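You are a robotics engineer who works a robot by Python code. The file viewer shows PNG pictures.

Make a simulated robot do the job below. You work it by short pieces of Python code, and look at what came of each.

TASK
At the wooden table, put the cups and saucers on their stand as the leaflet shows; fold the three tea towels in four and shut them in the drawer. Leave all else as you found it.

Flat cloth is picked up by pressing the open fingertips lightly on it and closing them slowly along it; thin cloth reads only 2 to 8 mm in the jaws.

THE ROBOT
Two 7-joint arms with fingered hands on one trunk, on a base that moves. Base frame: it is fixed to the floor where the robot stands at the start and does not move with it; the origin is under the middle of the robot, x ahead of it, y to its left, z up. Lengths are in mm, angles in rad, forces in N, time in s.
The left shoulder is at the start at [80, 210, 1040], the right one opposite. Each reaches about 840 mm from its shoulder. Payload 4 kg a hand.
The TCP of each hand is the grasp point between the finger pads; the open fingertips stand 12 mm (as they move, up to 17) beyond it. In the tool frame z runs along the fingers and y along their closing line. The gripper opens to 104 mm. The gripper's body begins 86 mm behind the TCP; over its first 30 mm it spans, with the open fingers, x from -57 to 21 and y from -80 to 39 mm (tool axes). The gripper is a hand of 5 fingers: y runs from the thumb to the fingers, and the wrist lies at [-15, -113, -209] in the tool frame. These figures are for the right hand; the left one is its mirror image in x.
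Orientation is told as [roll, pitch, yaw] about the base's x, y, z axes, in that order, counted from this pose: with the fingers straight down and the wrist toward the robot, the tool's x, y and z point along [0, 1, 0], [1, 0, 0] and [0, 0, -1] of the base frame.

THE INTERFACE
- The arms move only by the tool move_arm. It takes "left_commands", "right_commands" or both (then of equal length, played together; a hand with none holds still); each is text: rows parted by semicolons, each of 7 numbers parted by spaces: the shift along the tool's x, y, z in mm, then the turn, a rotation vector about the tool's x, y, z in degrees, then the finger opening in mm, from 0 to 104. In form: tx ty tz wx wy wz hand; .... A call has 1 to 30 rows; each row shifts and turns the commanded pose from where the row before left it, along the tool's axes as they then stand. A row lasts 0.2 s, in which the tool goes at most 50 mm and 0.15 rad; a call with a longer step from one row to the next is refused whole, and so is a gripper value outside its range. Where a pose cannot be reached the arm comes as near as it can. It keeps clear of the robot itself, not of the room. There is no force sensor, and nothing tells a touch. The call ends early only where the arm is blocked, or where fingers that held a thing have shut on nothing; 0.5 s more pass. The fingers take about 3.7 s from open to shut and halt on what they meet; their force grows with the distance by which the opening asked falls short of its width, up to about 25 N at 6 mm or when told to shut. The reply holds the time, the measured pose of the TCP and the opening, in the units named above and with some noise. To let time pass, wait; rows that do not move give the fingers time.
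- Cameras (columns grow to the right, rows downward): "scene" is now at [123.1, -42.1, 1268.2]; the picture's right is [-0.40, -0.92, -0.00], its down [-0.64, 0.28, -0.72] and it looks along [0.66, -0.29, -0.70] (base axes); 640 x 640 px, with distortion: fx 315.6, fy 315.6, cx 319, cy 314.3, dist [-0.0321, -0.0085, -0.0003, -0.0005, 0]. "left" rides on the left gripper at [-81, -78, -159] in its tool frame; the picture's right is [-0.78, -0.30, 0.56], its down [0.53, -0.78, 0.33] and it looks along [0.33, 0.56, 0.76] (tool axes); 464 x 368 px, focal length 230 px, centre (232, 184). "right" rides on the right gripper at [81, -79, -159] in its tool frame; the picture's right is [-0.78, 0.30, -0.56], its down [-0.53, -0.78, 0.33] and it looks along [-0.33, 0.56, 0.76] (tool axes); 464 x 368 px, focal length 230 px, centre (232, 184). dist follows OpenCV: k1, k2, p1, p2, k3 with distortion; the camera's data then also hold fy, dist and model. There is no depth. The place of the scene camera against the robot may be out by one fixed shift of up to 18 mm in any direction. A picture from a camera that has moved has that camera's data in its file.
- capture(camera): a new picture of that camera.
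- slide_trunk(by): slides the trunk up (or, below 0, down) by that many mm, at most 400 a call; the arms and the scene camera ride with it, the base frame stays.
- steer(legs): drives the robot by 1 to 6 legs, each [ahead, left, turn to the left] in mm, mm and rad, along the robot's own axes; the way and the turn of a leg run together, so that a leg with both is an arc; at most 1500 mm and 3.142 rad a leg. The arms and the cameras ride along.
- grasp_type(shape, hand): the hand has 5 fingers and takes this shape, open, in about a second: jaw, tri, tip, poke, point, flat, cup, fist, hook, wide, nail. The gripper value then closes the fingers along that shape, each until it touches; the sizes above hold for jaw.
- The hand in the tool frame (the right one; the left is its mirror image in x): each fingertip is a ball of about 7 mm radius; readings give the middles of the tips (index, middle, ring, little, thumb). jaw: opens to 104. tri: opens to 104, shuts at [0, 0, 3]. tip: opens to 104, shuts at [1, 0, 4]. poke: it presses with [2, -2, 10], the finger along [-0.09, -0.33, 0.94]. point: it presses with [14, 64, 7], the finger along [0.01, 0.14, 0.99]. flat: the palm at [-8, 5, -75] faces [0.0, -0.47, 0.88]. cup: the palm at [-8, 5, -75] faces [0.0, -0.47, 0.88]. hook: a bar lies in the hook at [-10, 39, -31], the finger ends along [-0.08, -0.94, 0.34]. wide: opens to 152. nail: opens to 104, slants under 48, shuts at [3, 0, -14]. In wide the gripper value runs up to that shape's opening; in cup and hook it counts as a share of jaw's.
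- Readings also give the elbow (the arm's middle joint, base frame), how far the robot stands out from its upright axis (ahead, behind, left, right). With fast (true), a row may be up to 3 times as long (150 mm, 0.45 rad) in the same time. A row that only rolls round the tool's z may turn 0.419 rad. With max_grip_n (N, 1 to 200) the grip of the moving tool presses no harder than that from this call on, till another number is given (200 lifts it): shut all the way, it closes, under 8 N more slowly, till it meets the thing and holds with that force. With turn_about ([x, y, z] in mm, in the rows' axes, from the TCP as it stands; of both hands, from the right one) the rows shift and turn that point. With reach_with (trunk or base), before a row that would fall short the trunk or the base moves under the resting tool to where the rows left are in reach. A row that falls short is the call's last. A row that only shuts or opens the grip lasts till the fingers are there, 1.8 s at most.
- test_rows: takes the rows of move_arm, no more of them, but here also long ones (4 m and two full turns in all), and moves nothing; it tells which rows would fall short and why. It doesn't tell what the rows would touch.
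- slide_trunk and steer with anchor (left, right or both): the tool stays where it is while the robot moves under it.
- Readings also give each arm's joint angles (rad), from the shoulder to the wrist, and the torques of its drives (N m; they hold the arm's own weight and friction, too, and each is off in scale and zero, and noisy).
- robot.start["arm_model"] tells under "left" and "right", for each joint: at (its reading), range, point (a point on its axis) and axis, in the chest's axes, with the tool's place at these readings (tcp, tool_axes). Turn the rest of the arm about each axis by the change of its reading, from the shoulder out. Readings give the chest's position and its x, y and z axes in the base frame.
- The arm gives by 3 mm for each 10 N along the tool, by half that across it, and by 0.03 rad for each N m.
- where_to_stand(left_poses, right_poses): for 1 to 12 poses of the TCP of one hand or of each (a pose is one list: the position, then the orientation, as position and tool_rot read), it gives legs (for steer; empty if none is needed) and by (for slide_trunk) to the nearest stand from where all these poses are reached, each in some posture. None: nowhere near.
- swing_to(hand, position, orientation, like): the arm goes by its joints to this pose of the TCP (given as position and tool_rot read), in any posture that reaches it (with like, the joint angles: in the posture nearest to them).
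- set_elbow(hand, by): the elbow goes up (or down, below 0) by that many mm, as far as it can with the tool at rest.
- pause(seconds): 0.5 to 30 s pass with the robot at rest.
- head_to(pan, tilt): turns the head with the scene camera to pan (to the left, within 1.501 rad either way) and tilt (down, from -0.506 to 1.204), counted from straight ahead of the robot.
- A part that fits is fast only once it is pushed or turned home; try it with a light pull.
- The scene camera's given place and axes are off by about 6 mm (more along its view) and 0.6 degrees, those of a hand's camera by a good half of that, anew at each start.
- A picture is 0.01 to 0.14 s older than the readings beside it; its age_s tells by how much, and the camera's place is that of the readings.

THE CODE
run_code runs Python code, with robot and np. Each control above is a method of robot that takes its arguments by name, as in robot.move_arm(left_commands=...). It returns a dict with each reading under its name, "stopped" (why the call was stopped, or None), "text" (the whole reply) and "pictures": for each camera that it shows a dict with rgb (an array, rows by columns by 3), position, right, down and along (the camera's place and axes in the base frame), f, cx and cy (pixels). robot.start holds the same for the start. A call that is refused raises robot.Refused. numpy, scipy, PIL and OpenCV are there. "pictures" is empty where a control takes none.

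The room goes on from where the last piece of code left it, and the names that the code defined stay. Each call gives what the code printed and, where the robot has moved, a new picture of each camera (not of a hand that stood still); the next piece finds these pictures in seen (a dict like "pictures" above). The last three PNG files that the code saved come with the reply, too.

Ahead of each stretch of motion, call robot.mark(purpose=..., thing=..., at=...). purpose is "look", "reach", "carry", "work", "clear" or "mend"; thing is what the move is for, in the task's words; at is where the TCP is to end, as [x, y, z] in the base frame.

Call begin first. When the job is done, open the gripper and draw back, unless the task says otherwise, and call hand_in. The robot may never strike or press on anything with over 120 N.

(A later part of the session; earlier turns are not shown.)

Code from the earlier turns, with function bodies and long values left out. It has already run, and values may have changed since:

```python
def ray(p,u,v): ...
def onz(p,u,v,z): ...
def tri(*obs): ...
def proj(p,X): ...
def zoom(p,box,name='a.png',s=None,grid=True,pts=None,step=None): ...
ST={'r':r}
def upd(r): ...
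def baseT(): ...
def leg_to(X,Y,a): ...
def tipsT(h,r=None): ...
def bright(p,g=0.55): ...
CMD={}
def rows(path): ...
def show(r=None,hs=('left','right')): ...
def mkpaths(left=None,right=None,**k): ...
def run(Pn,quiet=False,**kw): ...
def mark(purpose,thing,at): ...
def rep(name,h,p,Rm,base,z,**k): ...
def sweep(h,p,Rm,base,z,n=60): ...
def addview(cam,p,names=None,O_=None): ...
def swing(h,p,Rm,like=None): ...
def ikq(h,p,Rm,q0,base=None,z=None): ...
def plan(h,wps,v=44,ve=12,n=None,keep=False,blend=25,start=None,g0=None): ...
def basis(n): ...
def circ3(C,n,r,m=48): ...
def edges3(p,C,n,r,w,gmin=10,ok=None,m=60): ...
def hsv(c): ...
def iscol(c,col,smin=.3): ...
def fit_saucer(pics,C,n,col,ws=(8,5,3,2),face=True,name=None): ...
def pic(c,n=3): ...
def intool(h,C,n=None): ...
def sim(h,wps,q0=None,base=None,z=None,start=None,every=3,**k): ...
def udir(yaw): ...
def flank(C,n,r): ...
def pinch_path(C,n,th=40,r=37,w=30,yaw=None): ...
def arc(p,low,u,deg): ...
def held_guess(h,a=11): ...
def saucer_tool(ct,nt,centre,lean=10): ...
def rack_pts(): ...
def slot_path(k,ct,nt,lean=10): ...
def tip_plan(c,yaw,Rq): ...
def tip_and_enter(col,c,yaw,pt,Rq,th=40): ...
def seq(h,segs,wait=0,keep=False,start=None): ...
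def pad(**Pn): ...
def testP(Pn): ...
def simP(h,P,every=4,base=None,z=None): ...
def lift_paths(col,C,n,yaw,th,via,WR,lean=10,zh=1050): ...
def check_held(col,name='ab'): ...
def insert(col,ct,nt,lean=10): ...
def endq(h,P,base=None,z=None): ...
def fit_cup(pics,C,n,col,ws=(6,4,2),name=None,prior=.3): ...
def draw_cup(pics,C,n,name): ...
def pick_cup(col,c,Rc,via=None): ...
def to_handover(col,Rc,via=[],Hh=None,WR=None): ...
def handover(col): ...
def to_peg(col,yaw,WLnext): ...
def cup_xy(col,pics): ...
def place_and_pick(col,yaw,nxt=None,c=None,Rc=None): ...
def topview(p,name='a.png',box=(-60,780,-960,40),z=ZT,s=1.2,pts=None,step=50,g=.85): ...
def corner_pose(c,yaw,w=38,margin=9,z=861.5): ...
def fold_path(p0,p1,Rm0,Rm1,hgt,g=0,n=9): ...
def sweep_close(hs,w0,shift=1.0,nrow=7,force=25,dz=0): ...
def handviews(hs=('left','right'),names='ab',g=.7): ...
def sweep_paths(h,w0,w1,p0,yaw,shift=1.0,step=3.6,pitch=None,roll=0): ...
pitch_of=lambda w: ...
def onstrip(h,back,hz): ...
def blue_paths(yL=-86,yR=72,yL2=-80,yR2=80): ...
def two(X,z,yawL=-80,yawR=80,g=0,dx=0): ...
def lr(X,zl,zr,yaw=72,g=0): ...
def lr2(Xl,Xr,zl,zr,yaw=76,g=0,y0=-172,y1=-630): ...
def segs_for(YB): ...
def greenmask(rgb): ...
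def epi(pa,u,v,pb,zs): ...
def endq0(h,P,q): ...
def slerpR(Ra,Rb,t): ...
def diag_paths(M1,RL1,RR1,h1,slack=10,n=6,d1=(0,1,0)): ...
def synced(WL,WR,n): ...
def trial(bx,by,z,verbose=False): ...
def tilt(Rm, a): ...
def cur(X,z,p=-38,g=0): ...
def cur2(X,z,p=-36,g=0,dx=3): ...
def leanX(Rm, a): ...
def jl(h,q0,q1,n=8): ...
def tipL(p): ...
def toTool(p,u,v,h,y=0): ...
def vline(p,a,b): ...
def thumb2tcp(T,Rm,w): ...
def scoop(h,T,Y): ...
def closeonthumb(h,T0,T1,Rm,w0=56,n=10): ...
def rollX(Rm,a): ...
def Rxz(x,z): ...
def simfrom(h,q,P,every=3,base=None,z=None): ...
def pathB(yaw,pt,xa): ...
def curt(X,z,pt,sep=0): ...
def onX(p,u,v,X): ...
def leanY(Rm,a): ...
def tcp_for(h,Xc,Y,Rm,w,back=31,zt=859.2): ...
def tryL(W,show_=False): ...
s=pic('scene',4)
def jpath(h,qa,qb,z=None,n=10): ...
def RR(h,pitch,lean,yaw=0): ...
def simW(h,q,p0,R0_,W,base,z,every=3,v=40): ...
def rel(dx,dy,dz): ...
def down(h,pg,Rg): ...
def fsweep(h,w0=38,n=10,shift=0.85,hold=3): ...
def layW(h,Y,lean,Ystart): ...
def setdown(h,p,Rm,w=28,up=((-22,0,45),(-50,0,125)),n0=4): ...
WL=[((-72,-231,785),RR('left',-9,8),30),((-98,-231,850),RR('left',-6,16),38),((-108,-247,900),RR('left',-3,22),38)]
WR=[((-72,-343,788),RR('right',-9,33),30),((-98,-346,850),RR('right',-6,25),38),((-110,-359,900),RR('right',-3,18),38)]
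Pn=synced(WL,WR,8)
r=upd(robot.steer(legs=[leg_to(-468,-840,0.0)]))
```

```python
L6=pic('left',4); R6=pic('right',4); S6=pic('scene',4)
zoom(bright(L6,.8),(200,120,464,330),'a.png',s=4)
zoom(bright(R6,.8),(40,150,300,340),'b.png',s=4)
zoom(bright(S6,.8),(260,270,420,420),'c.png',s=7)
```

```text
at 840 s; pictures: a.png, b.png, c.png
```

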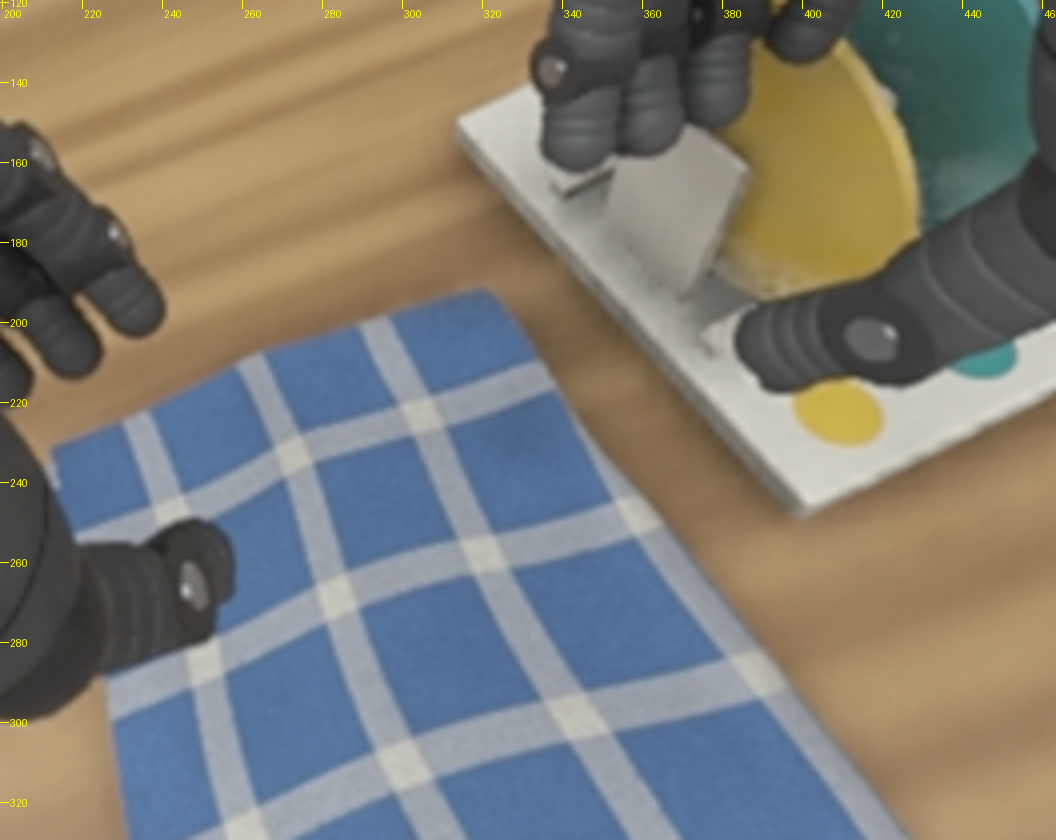

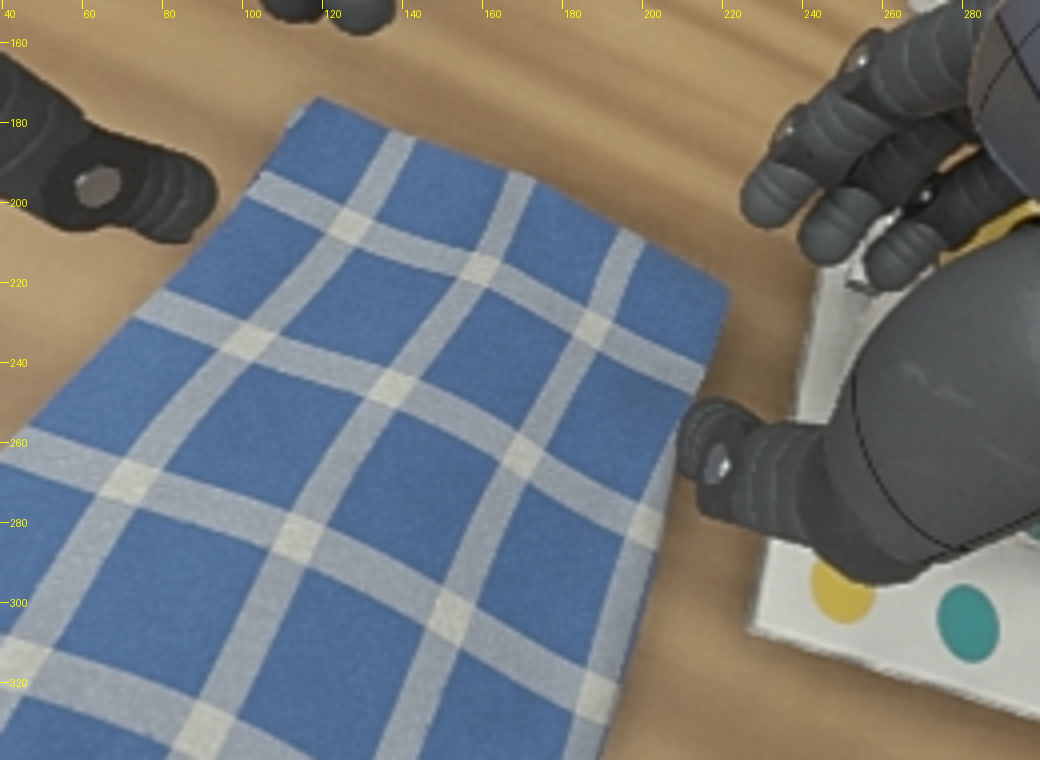

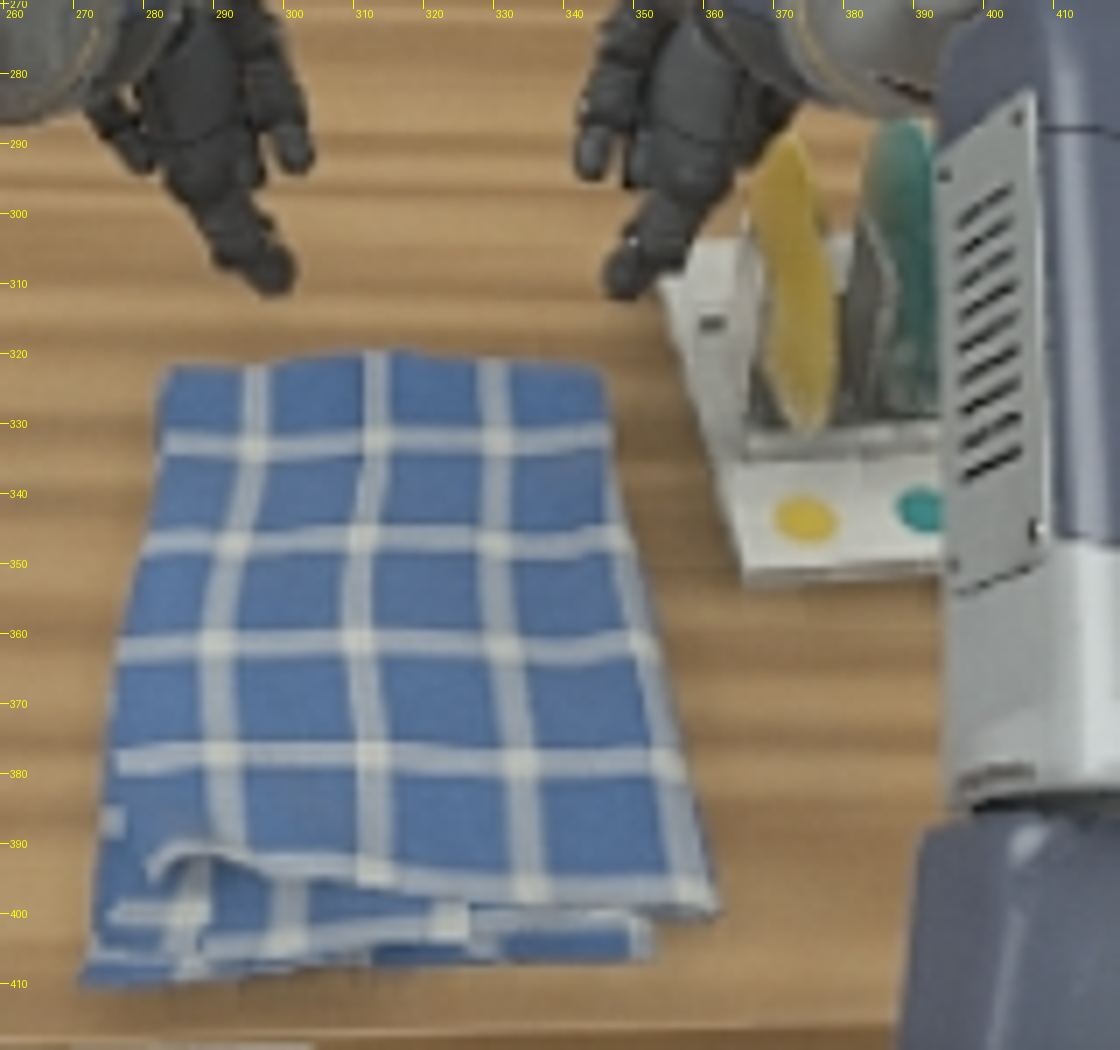

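```python
print('crease')
for a,b in (((212,231),(119,173)),((233,223),(140,183)),((262,208),(170,193)),((293,199),(198,207)),((321,191),(222,221))): print(tri((L6,*a),(R6,*b)))
print('row1')
for a,b in (((242,247),(126,206)),((273,232),(159,217)),((304,223),(187,231))): print(tri((L6,*a),(R6,*b)))
print('row2')
for a,b in (((250,284),(101,235)),((283,268),(137,246)),((320,258),(170,263)),((359,248),(200,281))): print(tri((L6,*a),(R6,*b)))
print('stand corner',tri((L6,400,245),(R6,227,305),(S6,365.5,351)))
print('plate foot near',onz(L6,370,194,862),'far',onz(L6,351,172,862))
Yp=onz(L6,370,194,862)[1]
def onY(p,u,v,Y):
    o,d=ray(p,u,v); return o+d*(Y-o[1])/d[1]
print('plate top near',onY(L6,387,162,Yp),onY(L6,375,151,Yp))
print('yellow top',tri((S6,372,289),(L6,410,131)))
```

```text
crease
(array([ 280.6, -766.2,  865.7]), [0.0, 0.0])
(array([ 280.2, -799. ,  864.1]), [0.3, 0.3])
(array([ 279.3, -845.9,  874.1]), [0.6, 0.6])
(array([ 275.7, -891.1,  872.7]), [0.4, 0.4])
(array([ 272.1, -931.9,  869.3]), [0.1, 0.1])
row1
(array([ 242.7, -799.2,  858.3]), [1.2, 1.2])
(array([ 245.3, -846.8,  860.2]), [1.0, 1.0])
(array([ 241.9, -890.7,  858.7]), [0.3, 0.3])
row2
(array([ 195.1, -792.8,  854.8]), [0.9, 0.9])
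(array([ 198.4, -839.5,  855.5]), [0.5, 0.5])
(array([ 193.9, -887.5,  853.6]), [0.1, 0.1])
(array([ 184.6, -931.6,  866.3]), [0.5, 0.5])
stand corner (array([ 171.3, -974.9,  861.9]), [1.2, 0.8, 0.4])
plate foot near [ 243.8 -987.9  862. ] far [ 285.9 -987.5  862. ]
plate top near [ 241.6 -987.9  934.2] [ 261.  -987.9  933.2]
yellow top (array([ 229.1, -979.3, 1004. ]), [5.9, 5.9])
at 840 s; pictures: none, as the robot has not moved
```

```python
RLb=RR('left',-4,20,-3); RRb=RR('right',-3,15,3); wb=34
pLb,tlb=tcp_for('left',280.3,-787,RLb,wb,back=29); pRb,trb=tcp_for('right',275.3,-897,RRb,wb,back=29)
print(pLb,(pLb+tlb).round(1)); print(pRb,(pRb+trb).round(1))
# outer edge of the right hand
for zz in (-20,-60,-86,-116): print((pRb+RRb@np.array([-58,20,zz])).round(),(pRb+RRb@np.array([-58,-30,zz])).round())
def down(h,pg,Rg,w): return seq(h,[([(pg+[-8,0,75],Rg,w),(pg+[-1,0,24],Rg,w)],dict(v=36,ve=8,blend=20))])
Pn=synced([(pLb+[-12,0,85],RLb,wb),(pLb+[0,0,30],RLb,wb)],[(pRb+[-12,0,85],RRb,wb),(pRb+[0,0,30],RRb,wb)],7)
print(endq('left',Pn['left']),endq('right',Pn['right'])); testP(Pn)
Pf=synced([(pLb+[-12,0,85],RLb,wb),(pLb+[0,0,30],RLb,wb),(pLb,RLb,wb)],[(pRb+[-12,0,85],RRb,wb),(pRb+[0,0,30],RRb,wb),(pRb,RRb,wb)],9)
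print(endq('left',Pf['left']),endq('right',Pf['right'])); testP(Pf)
```

```text
[ 275.5 -787.4  867.3] [[ 299.5 -795.7  867.3]
 [ 300.8 -779.8  861.2]
 [ 302.3 -762.5  859.2]
 [ 303.4 -744.3  865.6]
 [ 251.3 -787.   863.2]]
[ 270.5 -896.4  865.4] [[ 294.6 -888.3  864.4]
 [ 295.7 -904.6  859.7]
 [ 297.2 -922.   859.2]
 [ 298.2 -939.7  867.2]
 [ 246.3 -897.   861.6]]
[ 293. -956.  871.] [ 244. -959.  868.]
[ 292. -967.  909.] [ 242. -970.  907.]
[ 291. -974.  934.] [ 241. -976.  932.]
[ 290. -982.  963.] [ 240. -984.  961.]
([-0.11, 1.07, 0.14, 0.51, 0.23, -0.86, -0.01], np.float64(0.48), np.float64(0.2), np.float64(0.15), 1032) ([-0.26, 1.16, 0.4, 0.38, -0.1, -0.81, 0.0], np.float64(0.35), np.float64(0.2), np.float64(0.19), 1048)
7 rows: every row is in reach
([-0.11, 1.06, 0.15, 0.42, 0.25, -0.77, -0.05], np.float64(0.38), np.float64(0.1), np.float64(0.16), 1032) ([-0.24, 1.16, 0.4, 0.27, -0.1, -0.71, -0.01], np.float64(0.23), np.float64(0.2), np.float64(0.19), 1048)
9 rows: every row is in reach
at 840 s; pictures: scene
```

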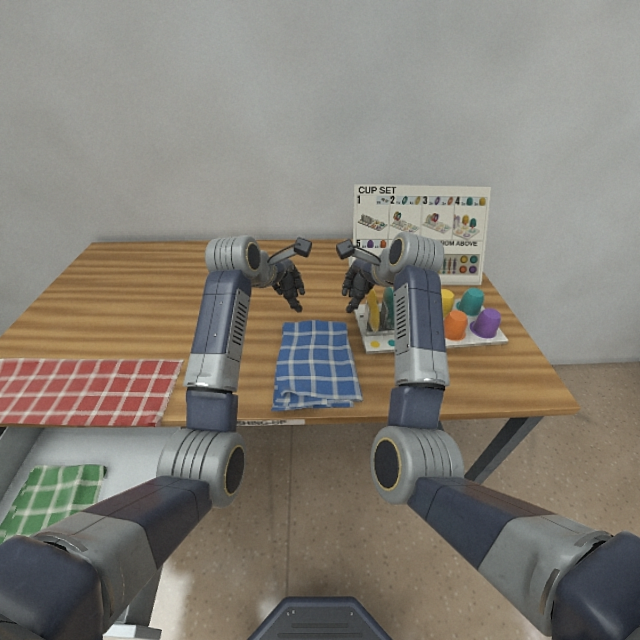

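```python
for u,v in ((371,289),(367,296),(369,291),(376,296)):
    print((u,v),onz(S6,u,v,978).round(),onz(S6,u,v,965).round(),onX(S6,u,v,265).round())
print('earlier view',[onX(s,u/2,v/2,265).round() for u,v in ((889,587),(880,600),(880,615))])
zoom(bright(s,.8),(415,280,480,345),'a.png',s=14)
zoom(bright(S6,.8),(350,280,400,345),'b.png',s=14,pts=proj(S6,[(265,-988,940),(265,-988,978),(265,-1000,978),(265,-1010,978)]))
```

```text
(371, 289) [ 272. -990.  978.] [ 289. -994.  965.] [ 265. -988.  983.]
(367, 296) [ 244. -976.  978.] [ 260. -979.  965.] [ 265. -981.  961.]
(369, 291) [ 264. -983.  978.] [ 280. -987.  965.] [ 265. -984.  977.]
(376, 296) [ 244. -998.  978.] [  260. -1002.   965.] [  265. -1003.   961.]
earlier view [array([ 265., -976.,  987.]), array([ 265., -970.,  965.]), array([ 265., -977.,  939.])]
at 840 s; pictures: a.png, b.png
```

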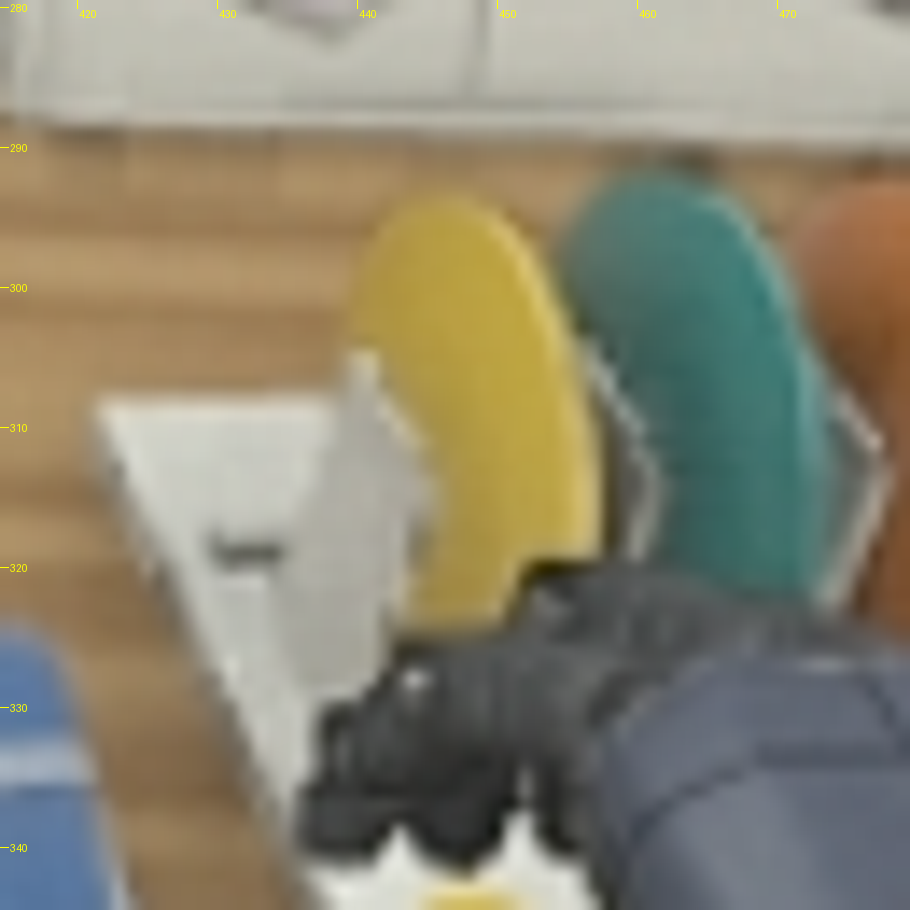

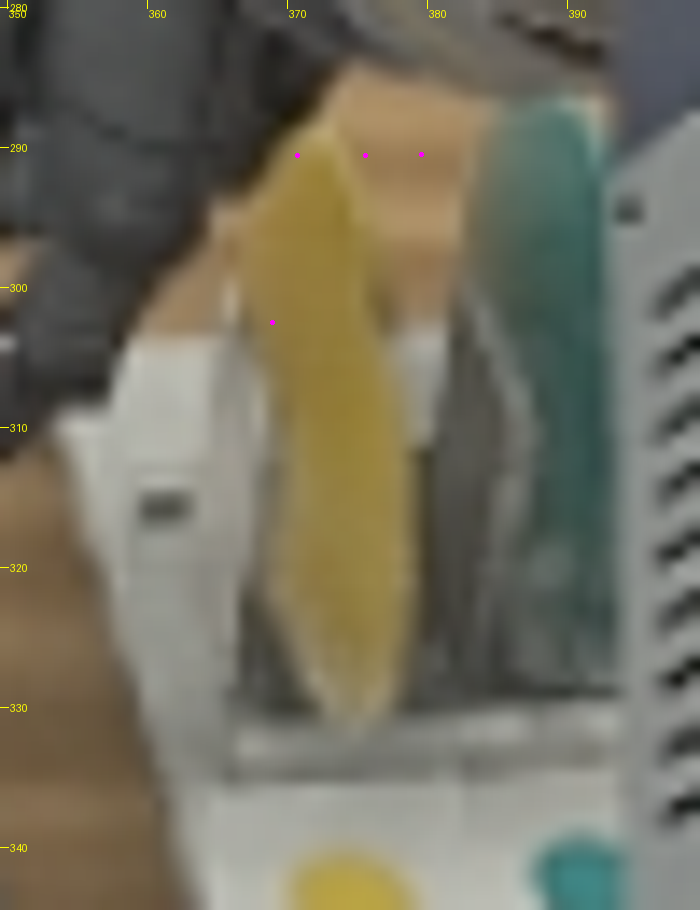

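```python
RLb=RR('left',-4,20.5,-5); RRb=RR('right',-1.5,9,7); wb=34
pLb,tlb=tcp_for('left',280.3,-786.5,RLb,wb,back=29); pRb,trb=tcp_for('right',275.3,-897.5,RRb,wb,back=29,zt=860)
print(pLb,(pLb+tlb).round(1)); print(pRb,(pRb+trb).round(1))
for zz in (-20,-60,-86,-116): print((pRb+RRb@np.array([-58,20,zz])).round(),(pRb+RRb@np.array([-58,-30,zz])).round())
print('cams',(pLb+RLb@np.array([-81,-78,-159])).round(),(pRb+RRb@np.array([81,-79,-159])).round())
Pn=synced([(pLb+[-14,0,95],RLb,wb),(pLb+[0,0,32],RLb,wb)],[(pRb+[-14,0,95],RRb,wb),(pRb+[0,0,32],RRb,wb)],7)
Pf=synced([(pLb+[-14,0,95],RLb,wb),(pLb+[0,0,32],RLb,wb),(pLb,RLb,wb)],[(pRb+[-14,0,95],RRb,wb),(pRb+[0,0,32],RRb,wb),(pRb,RRb,wb)],9)
print(endq('left',Pf['left']),endq('right',Pf['right']))
if testP(Pf) and testP(Pn):
    mark('reach','blue tea towel',pRb); r=run(Pn)
    L7=pic('left',3); R7=pic('right',3); tp=np.vstack([pLb+tlb,pRb+trb])
    zoom(bright(L7,.8),(180,60,464,300),'a.png',s=4,pts=proj(L7,tp)); zoom(bright(R7,.8),(50,130,330,350),'b.png',s=4,pts=proj(R7,tp))
```

```text
[ 275.5 -787.7  867.5] [[ 299.2 -796.8  867.6]
 [ 301.  -781.1  861.4]
 [ 303.2 -763.9  859.2]
 [ 304.8 -745.6  865.5]
 [ 251.3 -786.5  863.4]]
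[ 270.5 -894.9  865.3] [[ 294.  -885.5  863. ]
 [ 296.1 -902.1  860. ]
 [ 298.7 -919.3  861.3]
 [ 301.  -935.9  871.1]
 [ 246.3 -897.5  862.1]]
[ 297. -953.  877.] [ 248. -959.  875.]
[ 297. -959.  916.] [ 248. -965.  915.]
[ 297. -963.  942.] [ 247. -969.  940.]
[ 297. -968.  971.] [ 247. -974.  970.]
cams [ 184. -800. 1039.] [ 181. -850. 1033.]
([-0.1, 1.08, 0.16, 0.38, 0.29, -0.77, -0.12], np.float64(0.35), np.float64(0.1), np.float64(0.16), 1033) ([-0.23, 1.25, 0.34, 0.12, -0.16, -0.69, -0.0], np.float64(0.09), np.float64(0.2), np.float64(0.22), 1051)
9 rows: every row is in reach
7 rows: every row is in reach
t 843.0 stopped: None base [-480.851, -847.674, -0.029] chest z 1221.0
  left [ 276.1 -787.6  899.5] rpy [-20.5  -4.   -5. ] w 34.8 jaw elbow [-146. -676. 1057.] q [-0.1, 1.06, 0.15, 0.55, 0.26, -0.89, -0.06] err [ 0.7  0.1 -0. ] 0.0
  right [ 272.  -897.   896.3] rpy [ 9.2 -1.3  7.1] w 35.6 jaw elbow [-142. -991. 1095.] q [-0.26, 1.2, 0.33, 0.34, -0.14, -0.86, -0.02] err [ 1.5 -2.  -1. ] 0.3
at 843 s; pictures: scene, right, left, a.png, b.png
```

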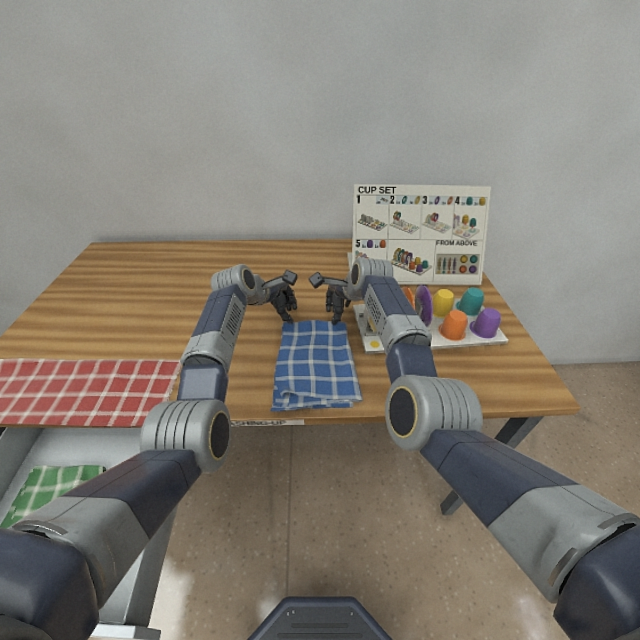

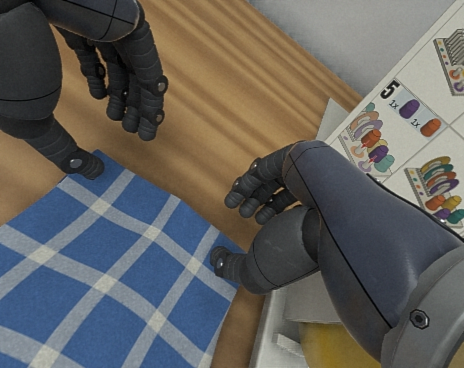

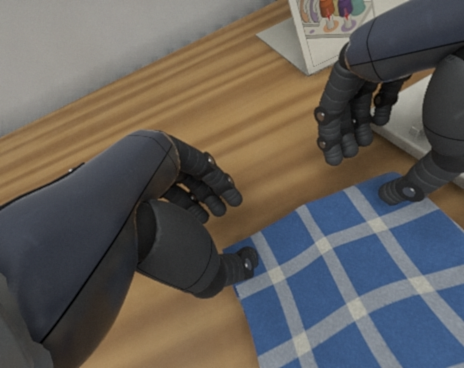

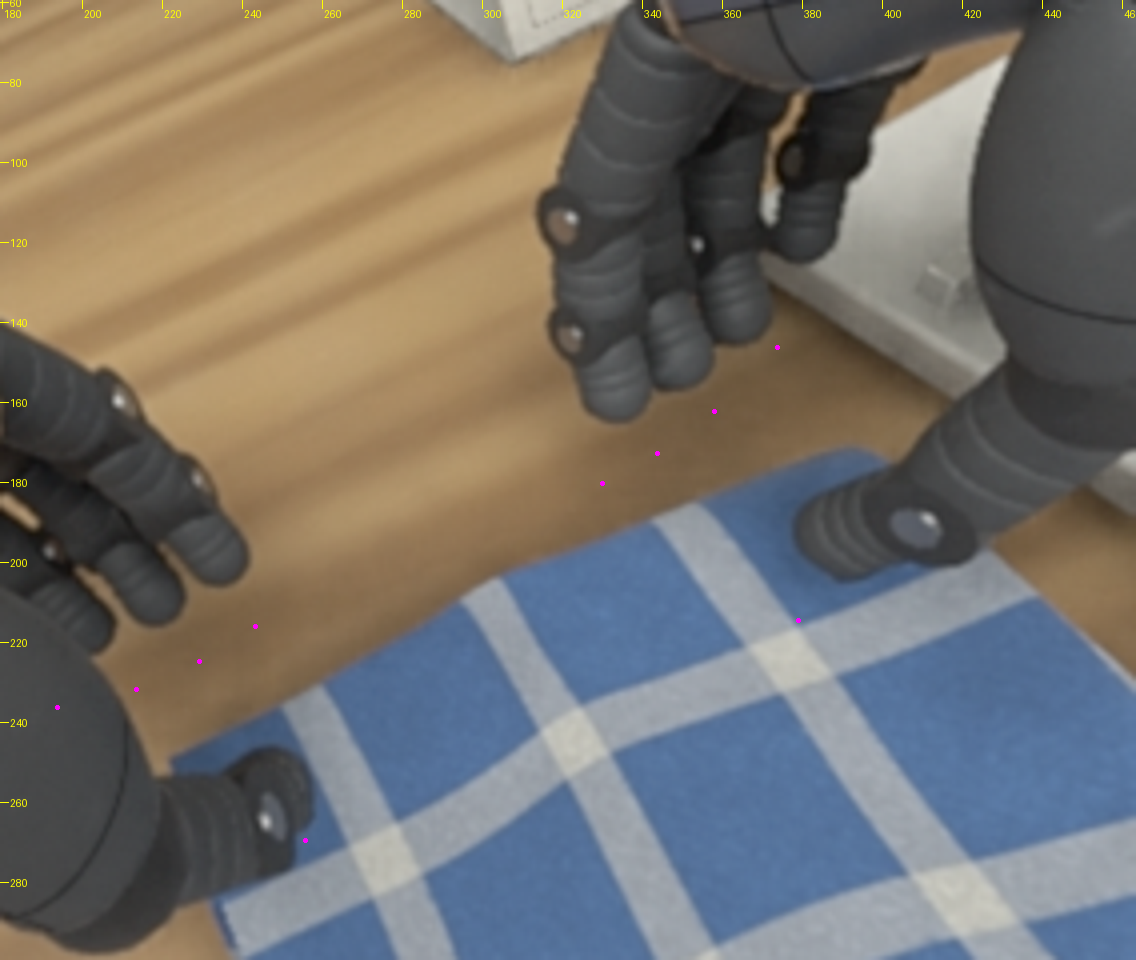

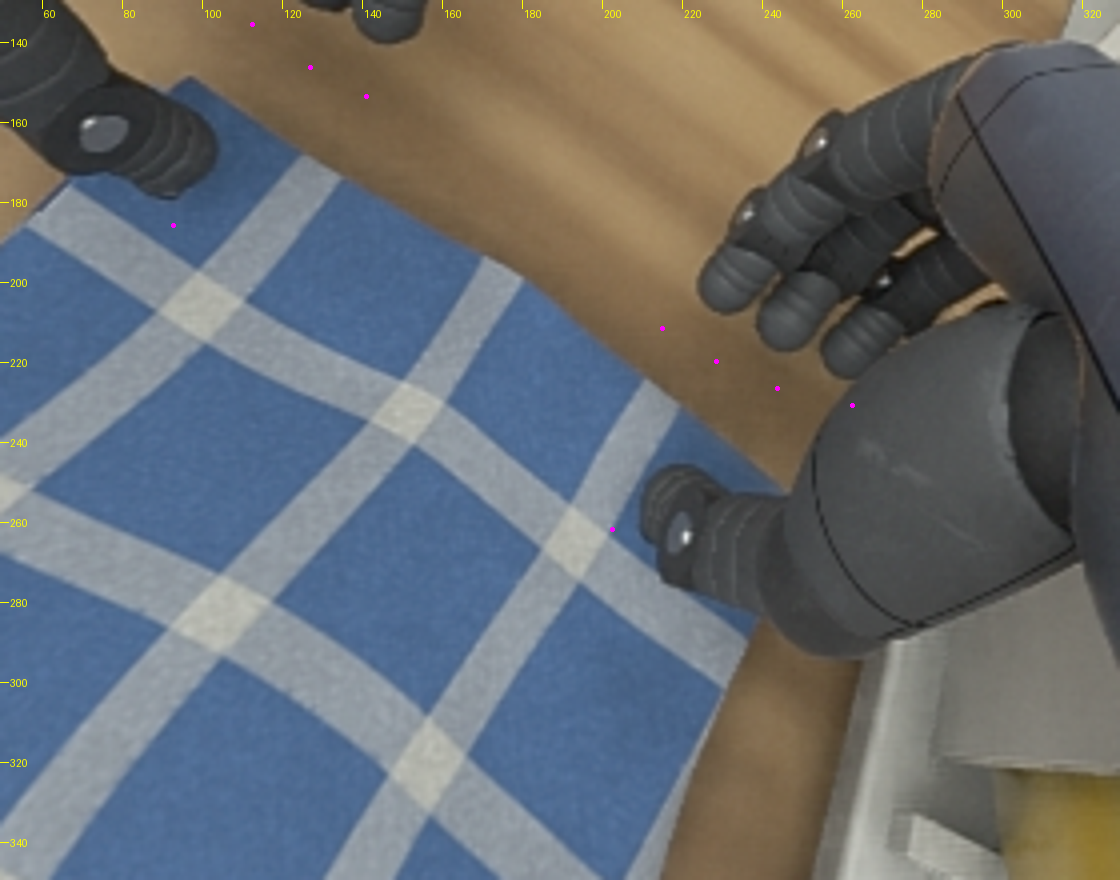

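```python
Pn=mkpaths(left=[(pLb,RLb,wb)],right=[(pRb+[-0.5,1,0.5],RRb,wb)],v=14,ve=5)
r=run(Pn); print(tipsT('left').round(1)); print(tipsT('right').round(1))
```

```text
t 844.7 stopped: None base [-480.851, -847.674, -0.029] chest z 1221.1
  left [ 275.5 -787.5  867.5] rpy [-20.5  -3.9  -5. ] w 33.6 jaw elbow [-147. -675. 1055.] q [-0.1, 1.05, 0.16, 0.45, 0.29, -0.8, -0.11] err [ 0.   0.2 -0. ] 0.1
  right [ 270.4 -893.6  866.4] rpy [ 9.1 -1.6  7.1] w 33.6 jaw elbow [-144. -993. 1092.] q [-0.25, 1.19, 0.33, 0.26, -0.14, -0.76, -0.01] err [0.4 0.4 0.6] 0.2
[[ 299.  -796.4  867.7]
 [ 301.3 -780.9  860.8]
 [ 302.5 -763.8  860. ]
 [ 306.1 -747.   866. ]
 [ 251.9 -787.6  863.1]]
[[ 293.4 -883.7  864.2]
 [ 295.6 -900.9  861.2]
 [ 299.1 -917.2  862.1]
 [ 302.5 -934.1  871.7]
 [ 245.4 -896.6  862.4]]
at 845 s; pictures: scene, right, left
```

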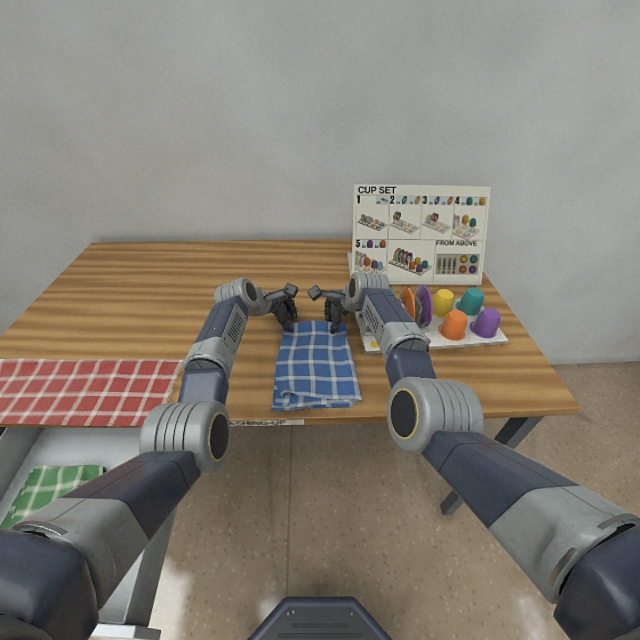

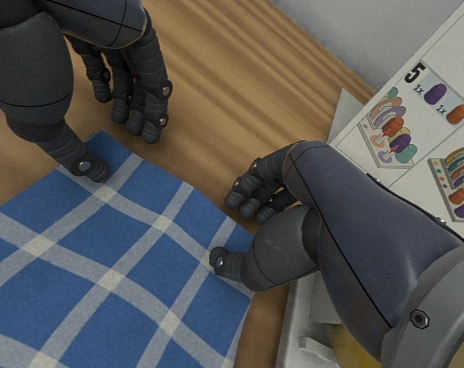

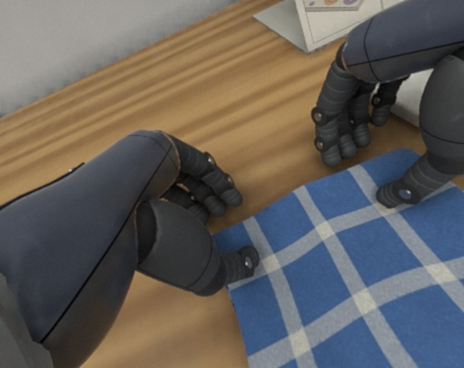

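```python
def fsweep(h,w0=34,n=9,tot=17,hold=3):
    p,Rm=CMD[h]; P=[(p,Rm,None)]
    for i in range(1,n+1):
        w=w0*(1-i/n); P.append((p-np.array([tot*min(1,i/(n-0.5)),0,0]),Rm,w))
    return P+[P[-1]]*hold
Pn=dict(left=fsweep('left',tot=17),right=fsweep('right',tot=17))
r=run(Pn,max_grip_n=20)
print(tipsT('left').round(1)); print(tipsT('right').round(1))
L8=pic('left',3); R8=pic('right',3)
zoom(bright(L8,.7),(180,110,440,330),'a.png',s=4); zoom(bright(R8,.7),(40,110,300,330),'b.png',s=4)
```

```text
t 848.3 stopped: None base [-480.851, -847.674, -0.029] chest z 1221.1
  left [ 258.8 -787.8  868.3] rpy [-20.4  -4.2  -5. ] w 3.6 jaw elbow [-163. -676. 1032.] q [-0.12, 0.96, 0.16, 0.62, 0.28, -0.87, -0.08] err [ 0.3 -0.1  0.8] 0.2
  right [ 252.4 -893.4  865.6] rpy [ 9.1 -1.6  7.1] w 9.2 jaw elbow [-162. -986. 1061.] q [-0.3, 1.07, 0.34, 0.48, -0.12, -0.86, -0.02] err [-0.6  0.5 -0.2] 0.2
[[ 268.4 -795.8  867.3]
 [ 266.2 -778.4  863. ]
 [ 266.8 -762.1  857.9]
 [ 268.9 -744.8  865.6]
 [ 263.  -788.2  870.8]]
[[ 263.6 -884.9  862.8]
 [ 266.9 -902.7  861.2]
 [ 263.6 -919.1  861.8]
 [ 267.5 -935.8  870.4]
 [ 249.5 -891.8  865.8]]
at 848 s; pictures: scene, right, left, a.png, b.png
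```

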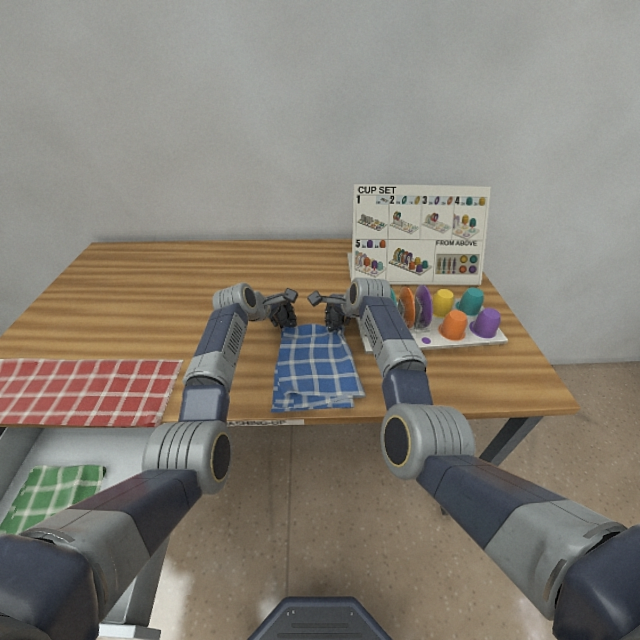

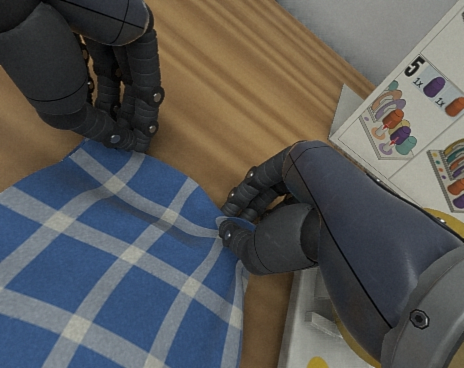

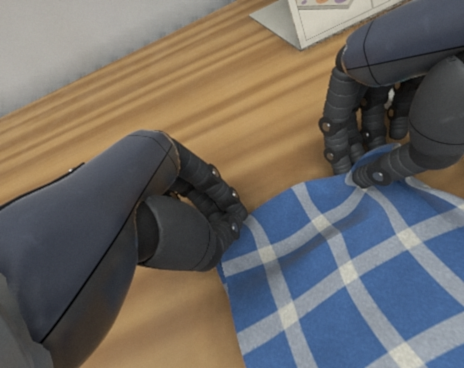

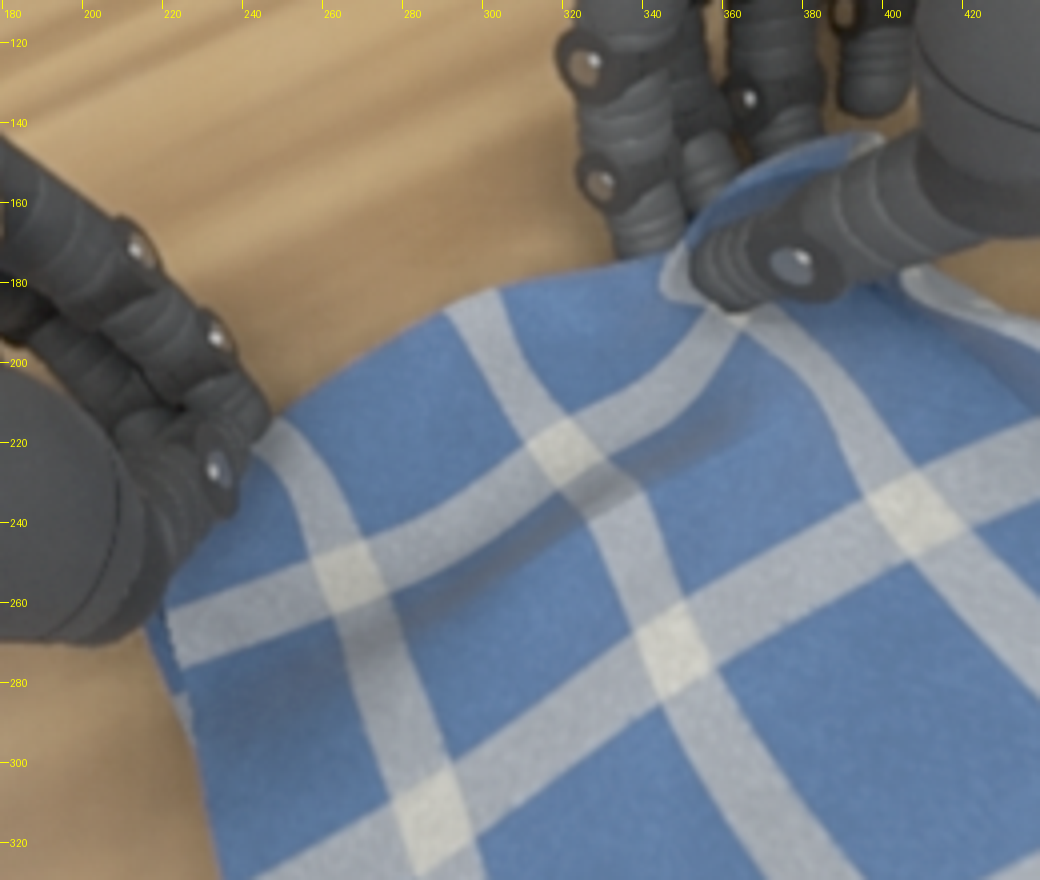

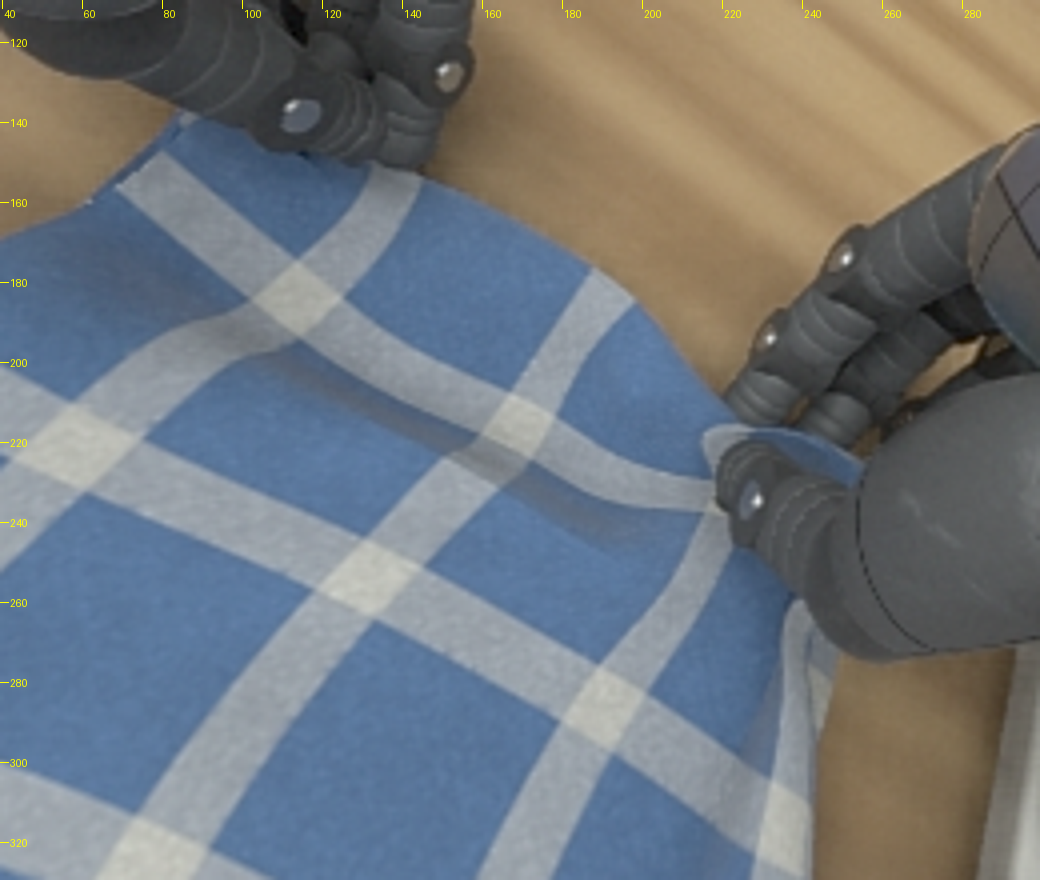

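```python
L8=pic('left',6); R8=pic('right',6); S8=pic('scene',6)
zoom(bright(R8,.55),(70,100,170,180),'a.png',s=11); zoom(bright(L8,.55),(195,180,285,280),'b.png',s=10); zoom(bright(S8,.7),(260,300,380,420),'c.png',s=9)
print(ST['r']['left_fingertips'])
for a,b in (((265,253),(114,183)),((321,223),(168,215)),((288,313),(59,221)),((347,271),(131,253)),((408,238),(190,287)),((297,184),(192,181)),((246,218),(138,153))): print(tri((L8,*a),(R8,*b)))
```

```text
[[-6.1, 10.2, 4.1], [11.3, 6.2, 1.9], [28.4, 5.0, 1.0], [42.0, 6.1, -12.3], [-0.8, 4.4, -2.0]]
(array([ 234.9, -799.5,  854.2]), [0.0, 0.0])
(array([ 234.7, -846.6,  858.4]), [0.2, 0.2])
(array([ 191.9, -795.5,  865.8]), [0.3, 0.3])
(array([ 198.4, -841.2,  859.4]), [0.3, 0.3])
(array([ 200.3, -889.3,  853.5]), [0.3, 0.3])
(array([ 267. , -846.8,  868.5]), [0.5, 0.5])
(array([ 264.2, -798.6,  862. ]), [0.3, 0.3])
at 848 s; pictures: a.png, b.png, c.png
```

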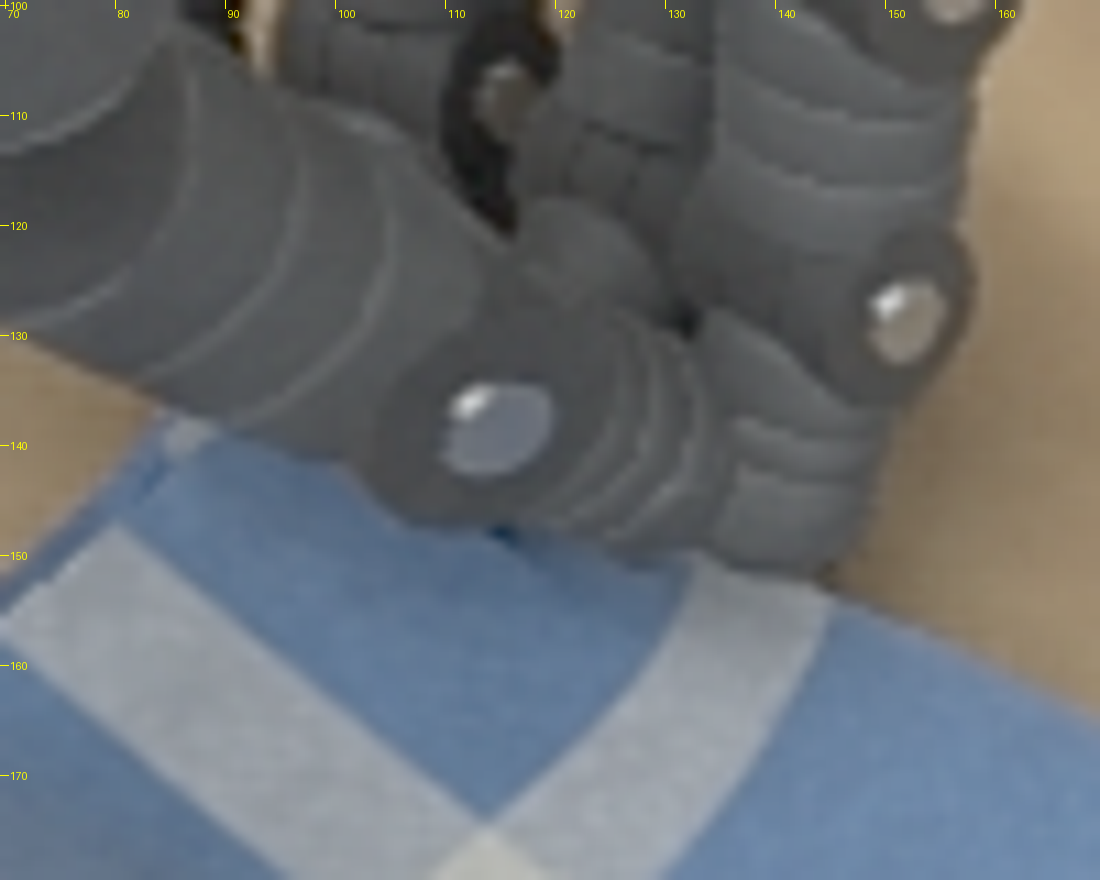

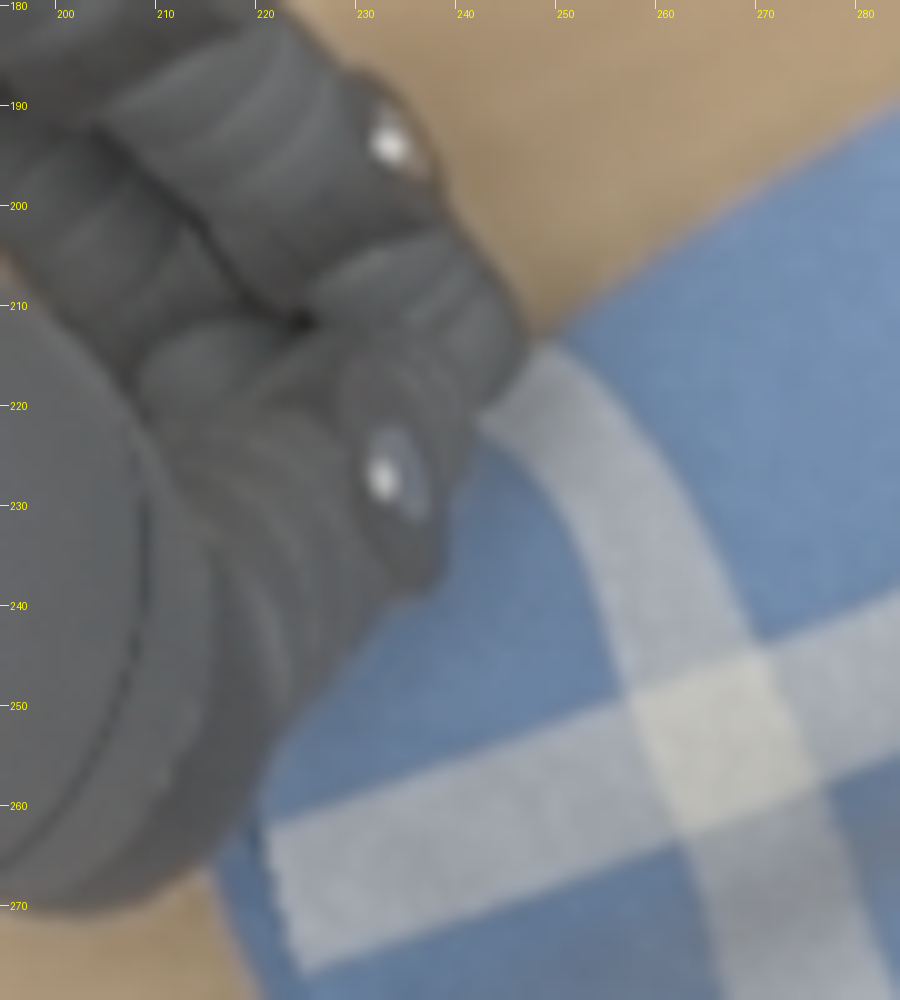

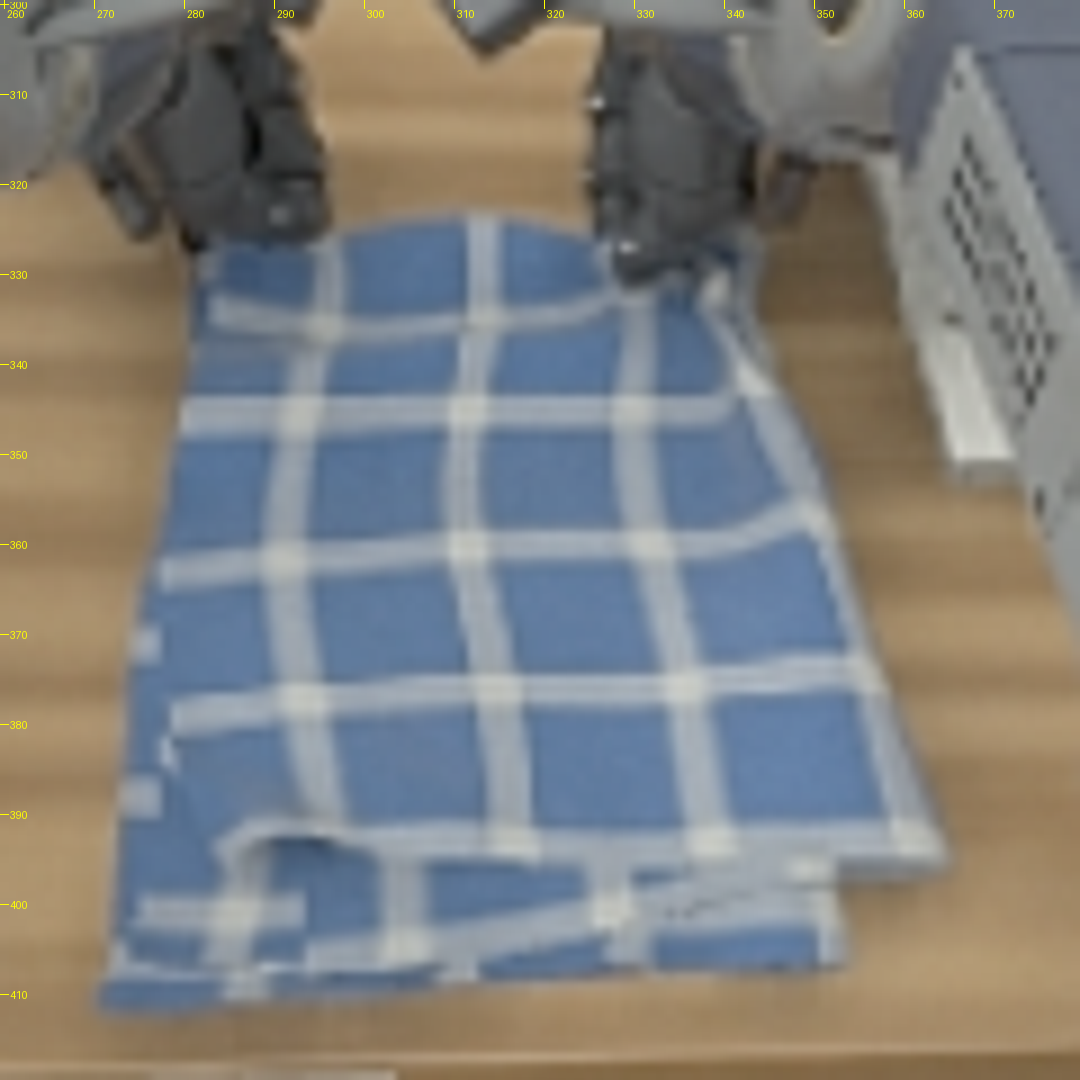

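```python
RLb2=RR('left',-3,13,-18); w2=42
pLb2,tlb2=tcp_for('left',271,-784,RLb2,w2,back=30,zt=858.2)
print(pLb2,(pLb2+tlb2).round(1),'cams',(pLb2+RLb2@np.array([-81,-78,-159])).round(),(CMD['right'][0]+RRb@np.array([81,-79,-159])).round())
p=CMD['left'][0]
P=seq('left',[([(p+[0,0,16],RLb,0)],dict(n=2)),([(pLb2+[0,0,22],RLb2,w2)],dict(n=7))])
Pd=P+plan('left',[(pLb2,RLb2,w2)],start=P[-1][:2],g0=w2,n=3)[1:]
if testP({'left':Pd}):
    mark('mend','blue tea towel',pLb2); r=run({'left':P})
    L9=pic('left',4); R9=pic('right',4); tp=pLb2+tlb2
    zoom(bright(L9,.7),(180,110,440,330),'a.png',s=4,pts=proj(L9,tp)); zoom(bright(R9,.7),(40,90,300,310),'b.png',s=4,pts=proj(R9,tp))
```

```text
[ 268.  -792.2  863.4] [[ 293.  -807.4  862.3]
 [ 298.3 -791.8  858.2]
 [ 304.2 -775.3  858.3]
 [ 309.6 -758.8  866.9]
 [ 241.  -784.   859.4]] cams [ 172. -806. 1032.] [ 163. -849. 1033.]
12 rows: every row is in reach
t 850.4 stopped: None base [-480.851, -847.674, -0.029] chest z 1221.0
  left [ 268.1 -791.8  884.1] rpy [-13.   -2.9 -18.2] w 42.0 jaw elbow [-134. -674. 1075.] q [-0.09, 1.13, 0.12, 0.4, 0.32, -0.91, -0.33] err [ 0.1  0.4 -1.3] 0.2
at 850 s; pictures: scene, left, a.png, b.png
```

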